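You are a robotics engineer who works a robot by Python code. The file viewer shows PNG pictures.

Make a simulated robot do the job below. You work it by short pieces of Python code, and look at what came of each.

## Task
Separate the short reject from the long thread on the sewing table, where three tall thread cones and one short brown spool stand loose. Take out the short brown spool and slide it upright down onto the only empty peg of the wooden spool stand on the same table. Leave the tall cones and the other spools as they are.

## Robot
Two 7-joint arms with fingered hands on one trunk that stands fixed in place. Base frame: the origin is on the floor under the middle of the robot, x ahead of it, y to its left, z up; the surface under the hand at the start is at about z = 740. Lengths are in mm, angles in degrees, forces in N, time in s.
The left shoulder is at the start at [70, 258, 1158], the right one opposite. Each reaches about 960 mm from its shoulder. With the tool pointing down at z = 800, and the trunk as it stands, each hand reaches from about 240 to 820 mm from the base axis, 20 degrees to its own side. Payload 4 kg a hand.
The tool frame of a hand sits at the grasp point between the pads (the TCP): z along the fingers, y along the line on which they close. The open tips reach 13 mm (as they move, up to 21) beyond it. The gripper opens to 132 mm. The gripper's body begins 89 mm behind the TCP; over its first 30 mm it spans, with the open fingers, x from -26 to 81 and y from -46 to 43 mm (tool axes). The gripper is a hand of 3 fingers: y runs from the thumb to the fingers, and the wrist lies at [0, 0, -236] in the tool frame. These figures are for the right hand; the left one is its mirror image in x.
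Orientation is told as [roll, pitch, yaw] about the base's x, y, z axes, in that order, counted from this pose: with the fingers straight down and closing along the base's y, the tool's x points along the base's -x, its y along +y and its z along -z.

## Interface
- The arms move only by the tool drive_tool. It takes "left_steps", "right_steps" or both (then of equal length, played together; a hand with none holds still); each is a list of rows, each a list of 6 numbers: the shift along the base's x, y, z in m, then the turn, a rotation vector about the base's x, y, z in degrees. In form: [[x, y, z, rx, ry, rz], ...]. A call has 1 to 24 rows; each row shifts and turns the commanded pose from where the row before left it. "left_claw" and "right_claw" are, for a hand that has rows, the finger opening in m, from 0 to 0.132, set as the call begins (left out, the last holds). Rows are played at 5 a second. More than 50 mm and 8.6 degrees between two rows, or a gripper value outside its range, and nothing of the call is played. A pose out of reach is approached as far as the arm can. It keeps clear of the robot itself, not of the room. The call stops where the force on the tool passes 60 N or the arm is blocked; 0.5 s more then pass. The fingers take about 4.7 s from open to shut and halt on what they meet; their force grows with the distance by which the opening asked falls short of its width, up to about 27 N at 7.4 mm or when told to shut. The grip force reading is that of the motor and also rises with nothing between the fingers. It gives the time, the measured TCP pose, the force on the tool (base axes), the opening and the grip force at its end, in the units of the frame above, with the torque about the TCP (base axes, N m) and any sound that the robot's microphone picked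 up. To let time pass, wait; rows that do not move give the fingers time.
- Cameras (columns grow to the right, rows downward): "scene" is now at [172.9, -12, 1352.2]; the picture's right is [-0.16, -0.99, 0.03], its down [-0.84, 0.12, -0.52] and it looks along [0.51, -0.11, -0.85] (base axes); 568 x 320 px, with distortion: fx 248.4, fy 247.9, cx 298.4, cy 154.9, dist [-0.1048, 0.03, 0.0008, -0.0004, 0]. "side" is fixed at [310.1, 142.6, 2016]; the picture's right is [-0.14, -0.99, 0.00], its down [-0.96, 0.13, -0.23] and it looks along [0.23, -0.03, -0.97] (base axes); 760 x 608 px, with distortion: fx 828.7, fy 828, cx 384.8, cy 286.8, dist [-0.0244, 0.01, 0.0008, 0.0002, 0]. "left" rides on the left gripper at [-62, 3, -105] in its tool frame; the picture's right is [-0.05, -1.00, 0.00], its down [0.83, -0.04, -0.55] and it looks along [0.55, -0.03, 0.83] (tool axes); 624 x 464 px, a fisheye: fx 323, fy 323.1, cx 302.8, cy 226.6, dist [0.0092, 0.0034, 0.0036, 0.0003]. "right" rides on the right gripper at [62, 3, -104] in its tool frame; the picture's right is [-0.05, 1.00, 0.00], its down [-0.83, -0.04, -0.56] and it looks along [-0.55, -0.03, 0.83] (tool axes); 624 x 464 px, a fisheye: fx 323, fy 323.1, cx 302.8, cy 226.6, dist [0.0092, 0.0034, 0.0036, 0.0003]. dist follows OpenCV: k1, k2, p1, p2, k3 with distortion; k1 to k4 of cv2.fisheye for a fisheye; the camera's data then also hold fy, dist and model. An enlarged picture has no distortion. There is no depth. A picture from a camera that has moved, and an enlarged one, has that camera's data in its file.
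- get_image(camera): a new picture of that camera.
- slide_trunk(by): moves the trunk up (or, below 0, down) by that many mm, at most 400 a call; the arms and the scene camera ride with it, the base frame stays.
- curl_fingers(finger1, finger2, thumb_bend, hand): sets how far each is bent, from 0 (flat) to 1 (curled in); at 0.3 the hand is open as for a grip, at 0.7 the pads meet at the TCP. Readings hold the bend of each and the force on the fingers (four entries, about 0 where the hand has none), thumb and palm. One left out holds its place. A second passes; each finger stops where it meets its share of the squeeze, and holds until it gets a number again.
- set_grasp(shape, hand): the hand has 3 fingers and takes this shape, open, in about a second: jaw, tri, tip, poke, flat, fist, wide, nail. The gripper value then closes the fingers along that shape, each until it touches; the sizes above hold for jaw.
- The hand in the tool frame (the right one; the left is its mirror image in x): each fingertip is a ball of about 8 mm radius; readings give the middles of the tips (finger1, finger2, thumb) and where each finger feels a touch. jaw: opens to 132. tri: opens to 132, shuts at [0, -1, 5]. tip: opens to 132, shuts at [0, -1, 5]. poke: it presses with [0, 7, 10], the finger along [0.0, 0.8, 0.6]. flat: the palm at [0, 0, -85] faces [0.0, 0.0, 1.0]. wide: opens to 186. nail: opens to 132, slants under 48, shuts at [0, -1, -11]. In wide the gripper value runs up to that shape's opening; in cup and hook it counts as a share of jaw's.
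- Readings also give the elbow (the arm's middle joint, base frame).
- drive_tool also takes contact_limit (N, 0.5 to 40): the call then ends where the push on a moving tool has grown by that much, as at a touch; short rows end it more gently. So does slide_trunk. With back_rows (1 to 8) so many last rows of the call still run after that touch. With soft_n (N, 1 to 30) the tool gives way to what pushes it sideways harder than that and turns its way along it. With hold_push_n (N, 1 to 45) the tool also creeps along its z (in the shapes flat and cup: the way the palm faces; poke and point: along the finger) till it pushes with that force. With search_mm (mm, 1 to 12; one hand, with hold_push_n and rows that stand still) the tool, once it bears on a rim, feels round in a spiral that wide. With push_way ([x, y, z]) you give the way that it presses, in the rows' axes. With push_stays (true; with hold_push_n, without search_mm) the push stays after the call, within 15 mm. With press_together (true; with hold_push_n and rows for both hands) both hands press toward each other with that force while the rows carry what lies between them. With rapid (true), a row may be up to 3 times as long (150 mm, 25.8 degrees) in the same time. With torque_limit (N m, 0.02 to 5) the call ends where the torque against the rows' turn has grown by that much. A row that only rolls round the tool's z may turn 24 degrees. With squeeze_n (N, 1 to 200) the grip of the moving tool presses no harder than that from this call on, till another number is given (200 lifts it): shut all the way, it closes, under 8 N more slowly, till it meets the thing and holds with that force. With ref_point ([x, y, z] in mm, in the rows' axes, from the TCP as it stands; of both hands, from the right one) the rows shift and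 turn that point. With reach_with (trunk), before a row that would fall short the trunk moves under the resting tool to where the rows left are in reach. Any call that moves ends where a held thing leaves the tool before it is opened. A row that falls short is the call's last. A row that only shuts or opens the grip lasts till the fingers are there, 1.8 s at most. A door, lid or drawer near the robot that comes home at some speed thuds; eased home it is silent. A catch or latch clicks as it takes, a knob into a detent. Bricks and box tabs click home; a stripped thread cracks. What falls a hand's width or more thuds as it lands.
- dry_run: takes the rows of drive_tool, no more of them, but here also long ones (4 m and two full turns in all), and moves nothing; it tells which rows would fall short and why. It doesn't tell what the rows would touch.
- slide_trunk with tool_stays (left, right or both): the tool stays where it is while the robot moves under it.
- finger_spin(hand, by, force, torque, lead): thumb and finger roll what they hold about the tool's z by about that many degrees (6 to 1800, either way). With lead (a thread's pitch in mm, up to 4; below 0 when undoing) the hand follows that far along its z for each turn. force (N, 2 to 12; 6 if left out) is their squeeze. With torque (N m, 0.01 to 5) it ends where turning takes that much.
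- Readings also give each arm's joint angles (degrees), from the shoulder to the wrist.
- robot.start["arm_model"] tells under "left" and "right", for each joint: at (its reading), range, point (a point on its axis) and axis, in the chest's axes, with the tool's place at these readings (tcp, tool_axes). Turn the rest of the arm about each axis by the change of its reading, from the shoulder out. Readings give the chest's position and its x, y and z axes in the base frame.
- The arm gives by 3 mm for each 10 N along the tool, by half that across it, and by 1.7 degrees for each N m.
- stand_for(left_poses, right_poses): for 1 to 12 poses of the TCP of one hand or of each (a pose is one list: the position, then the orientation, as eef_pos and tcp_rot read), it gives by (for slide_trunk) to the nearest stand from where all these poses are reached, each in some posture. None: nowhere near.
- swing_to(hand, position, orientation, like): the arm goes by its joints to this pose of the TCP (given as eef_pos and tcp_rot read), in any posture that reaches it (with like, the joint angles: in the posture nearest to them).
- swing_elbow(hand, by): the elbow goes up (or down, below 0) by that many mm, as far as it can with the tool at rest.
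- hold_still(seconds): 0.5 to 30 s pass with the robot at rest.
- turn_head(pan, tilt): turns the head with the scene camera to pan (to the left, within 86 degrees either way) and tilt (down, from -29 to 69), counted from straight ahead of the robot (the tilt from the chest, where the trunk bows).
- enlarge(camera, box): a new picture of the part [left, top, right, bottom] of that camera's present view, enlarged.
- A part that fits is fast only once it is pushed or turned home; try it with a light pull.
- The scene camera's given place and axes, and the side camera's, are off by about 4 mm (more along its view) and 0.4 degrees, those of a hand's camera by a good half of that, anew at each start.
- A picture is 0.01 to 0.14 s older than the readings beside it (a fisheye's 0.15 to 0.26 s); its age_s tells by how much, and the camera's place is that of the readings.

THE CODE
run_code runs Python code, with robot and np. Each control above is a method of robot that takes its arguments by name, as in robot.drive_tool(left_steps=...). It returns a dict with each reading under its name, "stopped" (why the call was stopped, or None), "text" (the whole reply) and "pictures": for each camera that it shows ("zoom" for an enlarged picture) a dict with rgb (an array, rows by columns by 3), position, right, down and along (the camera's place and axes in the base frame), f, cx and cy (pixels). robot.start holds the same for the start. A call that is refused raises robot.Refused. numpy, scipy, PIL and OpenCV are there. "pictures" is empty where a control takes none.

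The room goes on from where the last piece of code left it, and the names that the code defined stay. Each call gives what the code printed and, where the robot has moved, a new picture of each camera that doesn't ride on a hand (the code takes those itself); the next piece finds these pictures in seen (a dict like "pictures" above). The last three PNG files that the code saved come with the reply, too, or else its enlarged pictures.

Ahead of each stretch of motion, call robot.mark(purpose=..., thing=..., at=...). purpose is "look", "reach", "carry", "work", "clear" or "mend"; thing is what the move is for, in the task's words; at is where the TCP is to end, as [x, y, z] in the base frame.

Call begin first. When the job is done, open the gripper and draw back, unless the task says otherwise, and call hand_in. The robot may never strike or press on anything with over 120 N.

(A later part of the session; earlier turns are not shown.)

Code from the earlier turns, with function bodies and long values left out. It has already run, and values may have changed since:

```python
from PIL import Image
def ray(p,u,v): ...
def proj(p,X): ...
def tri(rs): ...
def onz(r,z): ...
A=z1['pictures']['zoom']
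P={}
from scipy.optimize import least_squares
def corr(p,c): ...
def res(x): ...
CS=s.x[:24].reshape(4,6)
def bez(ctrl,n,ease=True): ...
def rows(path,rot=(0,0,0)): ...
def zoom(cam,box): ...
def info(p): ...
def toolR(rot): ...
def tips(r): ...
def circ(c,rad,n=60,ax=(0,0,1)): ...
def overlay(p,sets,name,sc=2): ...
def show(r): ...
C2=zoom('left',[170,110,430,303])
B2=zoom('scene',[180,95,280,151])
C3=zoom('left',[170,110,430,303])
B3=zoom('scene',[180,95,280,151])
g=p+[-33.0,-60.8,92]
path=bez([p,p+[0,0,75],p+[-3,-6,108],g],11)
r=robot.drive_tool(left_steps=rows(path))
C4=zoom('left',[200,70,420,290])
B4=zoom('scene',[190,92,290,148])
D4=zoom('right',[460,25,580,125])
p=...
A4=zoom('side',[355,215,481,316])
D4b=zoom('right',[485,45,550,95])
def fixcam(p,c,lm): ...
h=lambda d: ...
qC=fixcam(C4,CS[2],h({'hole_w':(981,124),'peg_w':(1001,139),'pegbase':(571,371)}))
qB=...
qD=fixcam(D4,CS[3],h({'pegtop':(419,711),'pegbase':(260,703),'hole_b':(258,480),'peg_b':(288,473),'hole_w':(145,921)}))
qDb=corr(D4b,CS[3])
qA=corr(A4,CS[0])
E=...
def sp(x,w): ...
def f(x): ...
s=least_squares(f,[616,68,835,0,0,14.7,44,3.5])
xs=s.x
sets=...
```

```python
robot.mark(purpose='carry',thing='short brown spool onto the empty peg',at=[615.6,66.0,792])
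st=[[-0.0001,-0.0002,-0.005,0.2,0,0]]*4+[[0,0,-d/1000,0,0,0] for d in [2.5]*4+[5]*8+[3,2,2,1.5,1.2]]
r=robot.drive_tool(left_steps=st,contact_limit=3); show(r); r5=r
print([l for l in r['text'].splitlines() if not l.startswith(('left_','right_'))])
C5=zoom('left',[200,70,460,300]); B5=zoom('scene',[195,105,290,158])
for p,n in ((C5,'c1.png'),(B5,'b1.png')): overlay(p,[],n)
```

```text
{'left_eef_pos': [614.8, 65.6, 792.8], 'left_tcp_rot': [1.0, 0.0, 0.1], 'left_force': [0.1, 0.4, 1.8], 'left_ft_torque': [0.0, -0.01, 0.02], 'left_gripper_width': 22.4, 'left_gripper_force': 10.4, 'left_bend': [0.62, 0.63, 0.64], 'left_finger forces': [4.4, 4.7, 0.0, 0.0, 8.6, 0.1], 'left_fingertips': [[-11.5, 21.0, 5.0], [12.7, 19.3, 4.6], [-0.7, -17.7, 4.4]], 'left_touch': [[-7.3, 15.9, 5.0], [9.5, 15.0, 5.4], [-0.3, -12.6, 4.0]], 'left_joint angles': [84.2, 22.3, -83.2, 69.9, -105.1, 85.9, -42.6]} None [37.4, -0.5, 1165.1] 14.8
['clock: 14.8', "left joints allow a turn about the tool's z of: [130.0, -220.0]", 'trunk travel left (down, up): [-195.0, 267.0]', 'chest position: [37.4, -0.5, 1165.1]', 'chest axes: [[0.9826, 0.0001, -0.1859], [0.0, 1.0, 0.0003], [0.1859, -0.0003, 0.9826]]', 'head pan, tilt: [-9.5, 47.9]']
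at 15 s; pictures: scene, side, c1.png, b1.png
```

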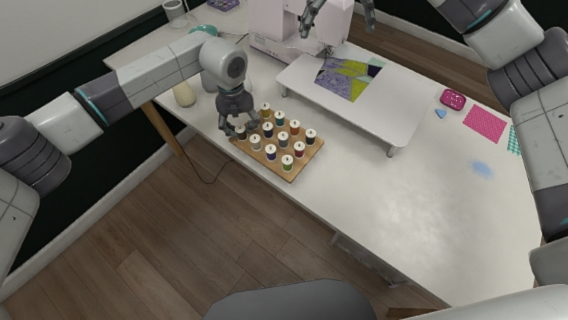

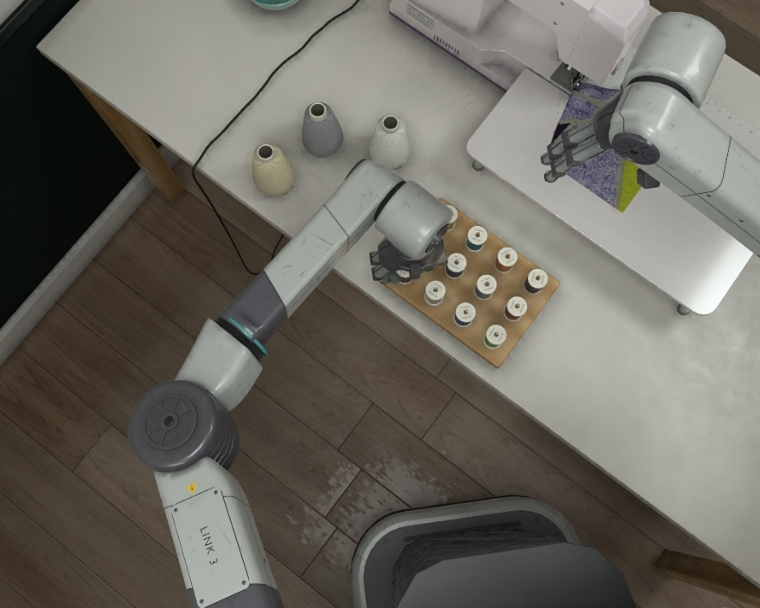

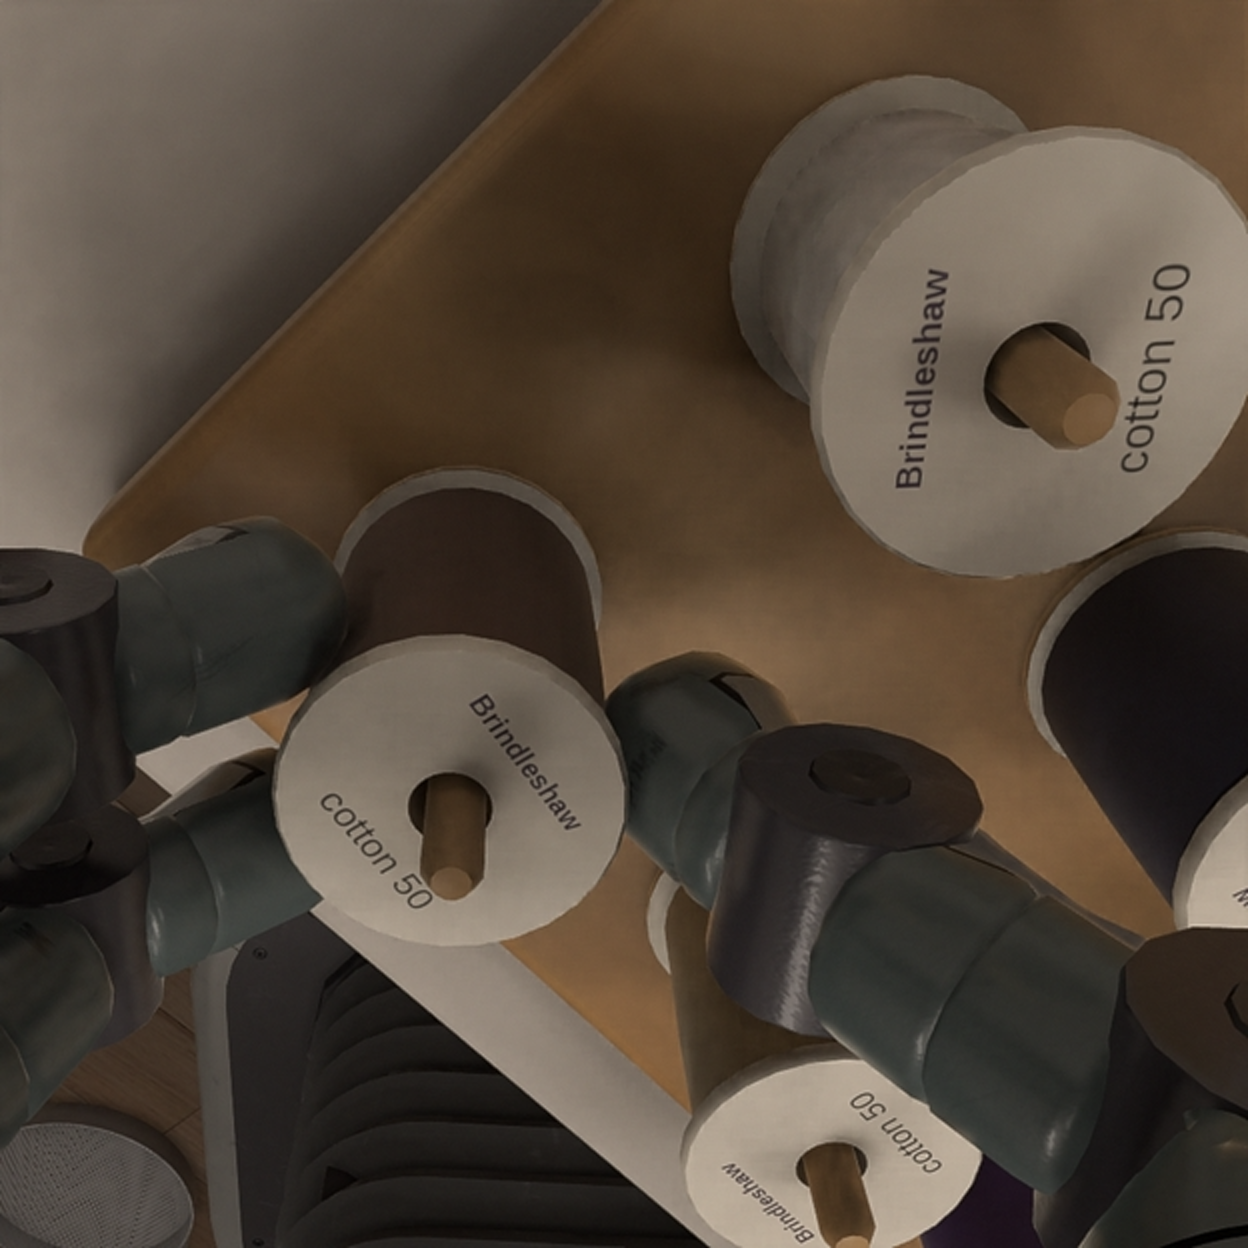

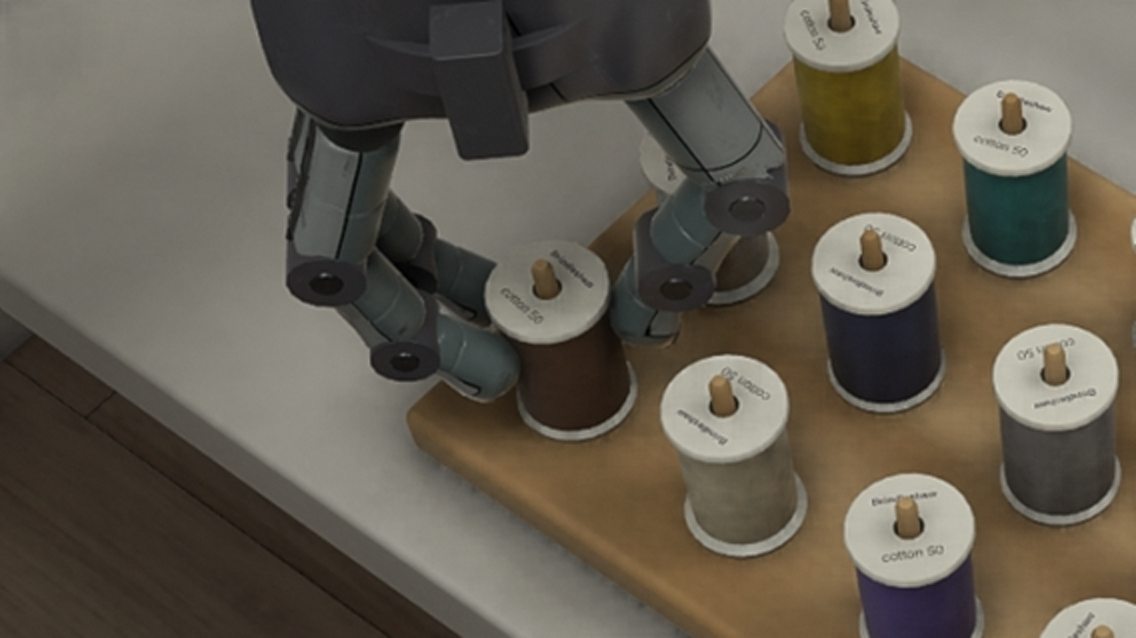

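```python
p=np.array(r['left_eef_pos']);g=p+[-10,55,150]
robot.mark(purpose='clear',thing='short brown spool',at=[float(a) for a in g])
r=robot.drive_tool(left_steps=[[0,0,0,0,0,0]],left_claw=0.042); show(r)
if r['left_gripper_width']>37 and max(r['left_finger forces'])<0.6:
    r=robot.drive_tool(left_steps=rows(bez([p,p+[0,0,70],p+[0,0,120],g],9))); show(r)
    print([l for l in r['text'].splitlines() if not l.startswith(('left_','right_'))])
B6=zoom('scene',[205,92,345,190]);A6=zoom('side',[335,215,455,311])
overlay(B6,[],'b1.png');Image.fromarray(np.hstack([A['rgb'],A6['rgb']])).save('a1.png')
```

```text
{'left_eef_pos': [615.5, 66.3, 791.0], 'left_tcp_rot': [1.0, 0.1, 0.1], 'left_force': [-0.6, -0.3, -0.1], 'left_mean force': [-0.05, 0.0, 1.34], 'left_ft_torque': [-0.02, -0.01, -0.02], 'left_gripper_width': 41.1, 'left_gripper_force': 0.1, 'left_bend': [0.57, 0.57, 0.58], 'left_finger forces': [0.0, 0.0, 0.0, 0.0, 0.1, 0.0], 'left_fingertips': [[-12.7, 28.6, 4.6], [11.3, 29.0, 4.4], [0.3, -29.8, 4.2]], 'left_joint angles': [84.1, 22.3, -83.2, 69.8, -105.2, 85.9, -42.6]} None [37.8, -0.6, 1165.0] 16.0
{'left_eef_pos': [604.6, 120.9, 941.6], 'left_tcp_rot': [0.9, -0.1, 0.1], 'left_force': [-0.4, 0.2, -0.2], 'left_ft_torque': [0.02, 0.01, -0.01], 'left_gripper_width': 42.0, 'left_gripper_force': 0.1, 'left_bend': [0.57, 0.57, 0.58], 'left_finger forces': [0.1, 0.0, 0.1, 0.1, 0.1, 0.1], 'left_fingertips': [[-12.7, 28.6, 4.6], [11.3, 29.0, 4.4], [0.3, -29.8, 4.2]], 'left_joint angles': [94.2, 32.2, -77.3, 80.7, -97.7, 98.7, -42.6]} None [37.8, -0.2, 1165.0] 18.3
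['clock: 18.3', "left joints allow a turn about the tool's z of: [120.0, -210.0]", 'trunk travel left (down, up): [-195.0, 267.0]', 'chest position: [37.8, -0.2, 1165.0]', 'chest axes: [[0.9825, 0.0, -0.1863], [0.0, 1.0, 0.0], [0.1863, 0.0, 0.9825]]', 'head pan, tilt: [-9.5, 47.9]']
at 18 s; pictures: scene, side, b1.png, a1.png
```

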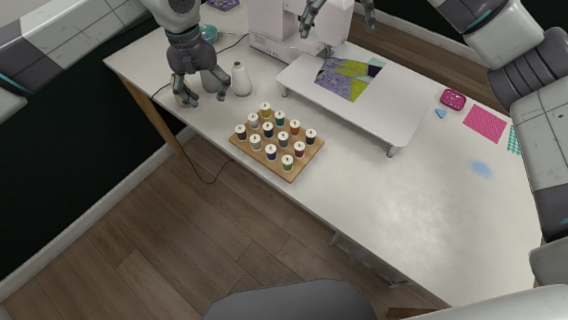

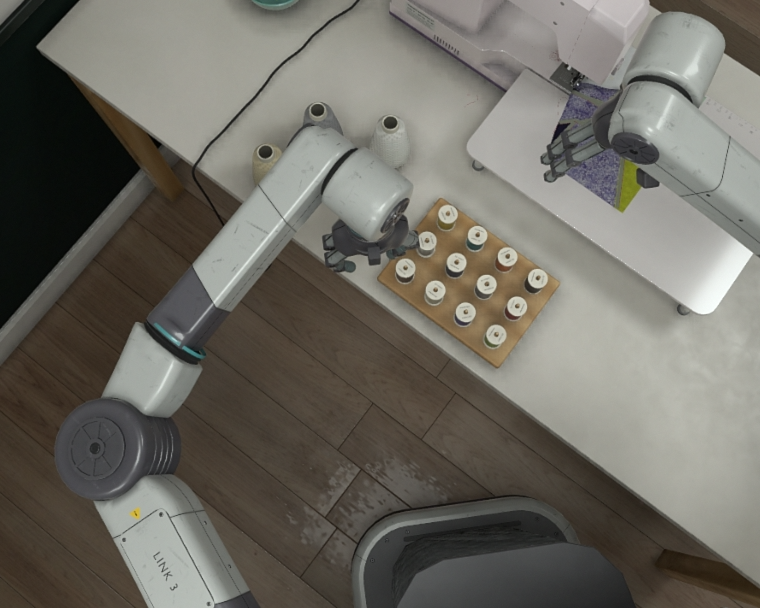

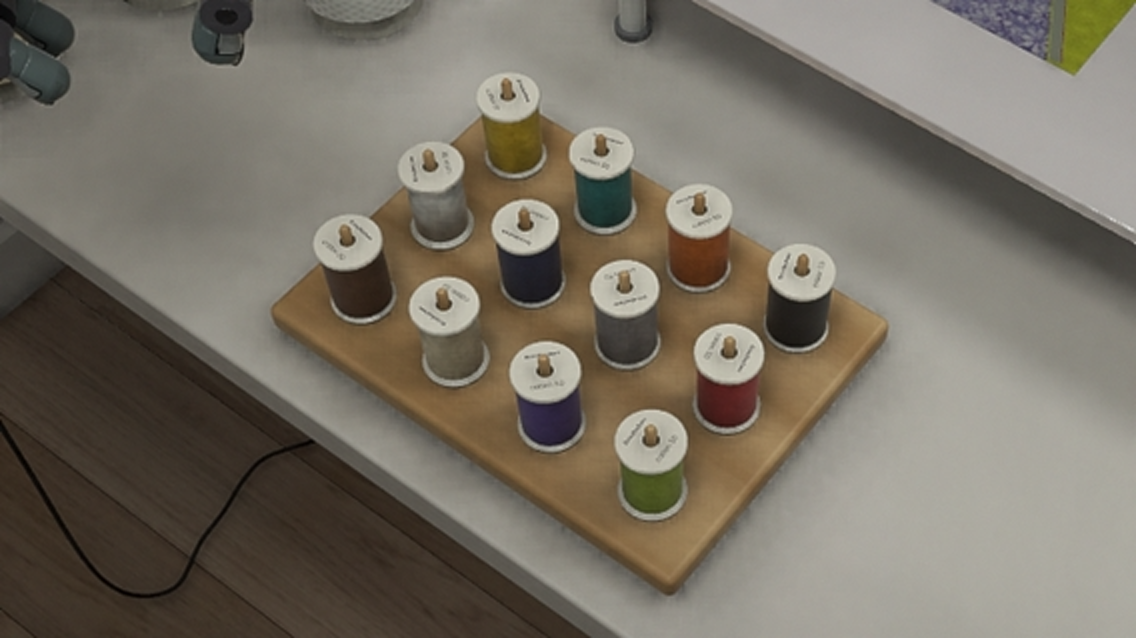

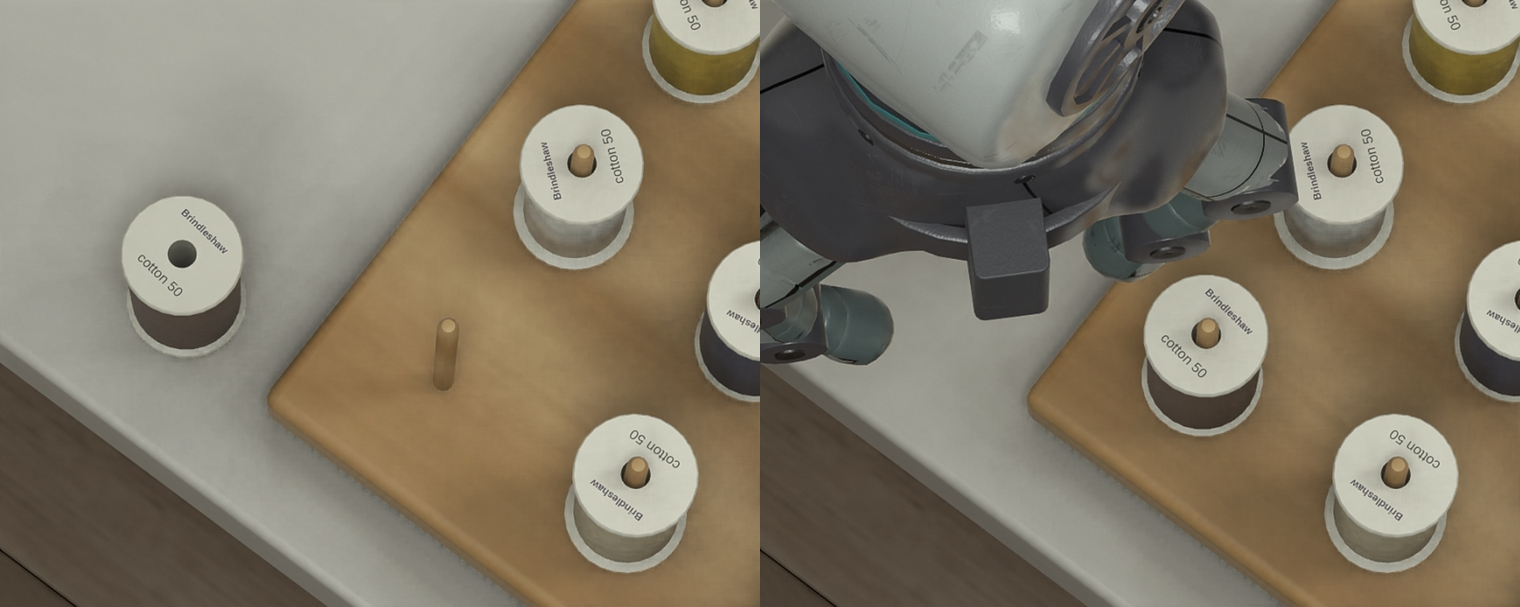

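Request:
hand_in()

```text
Handed in.
```

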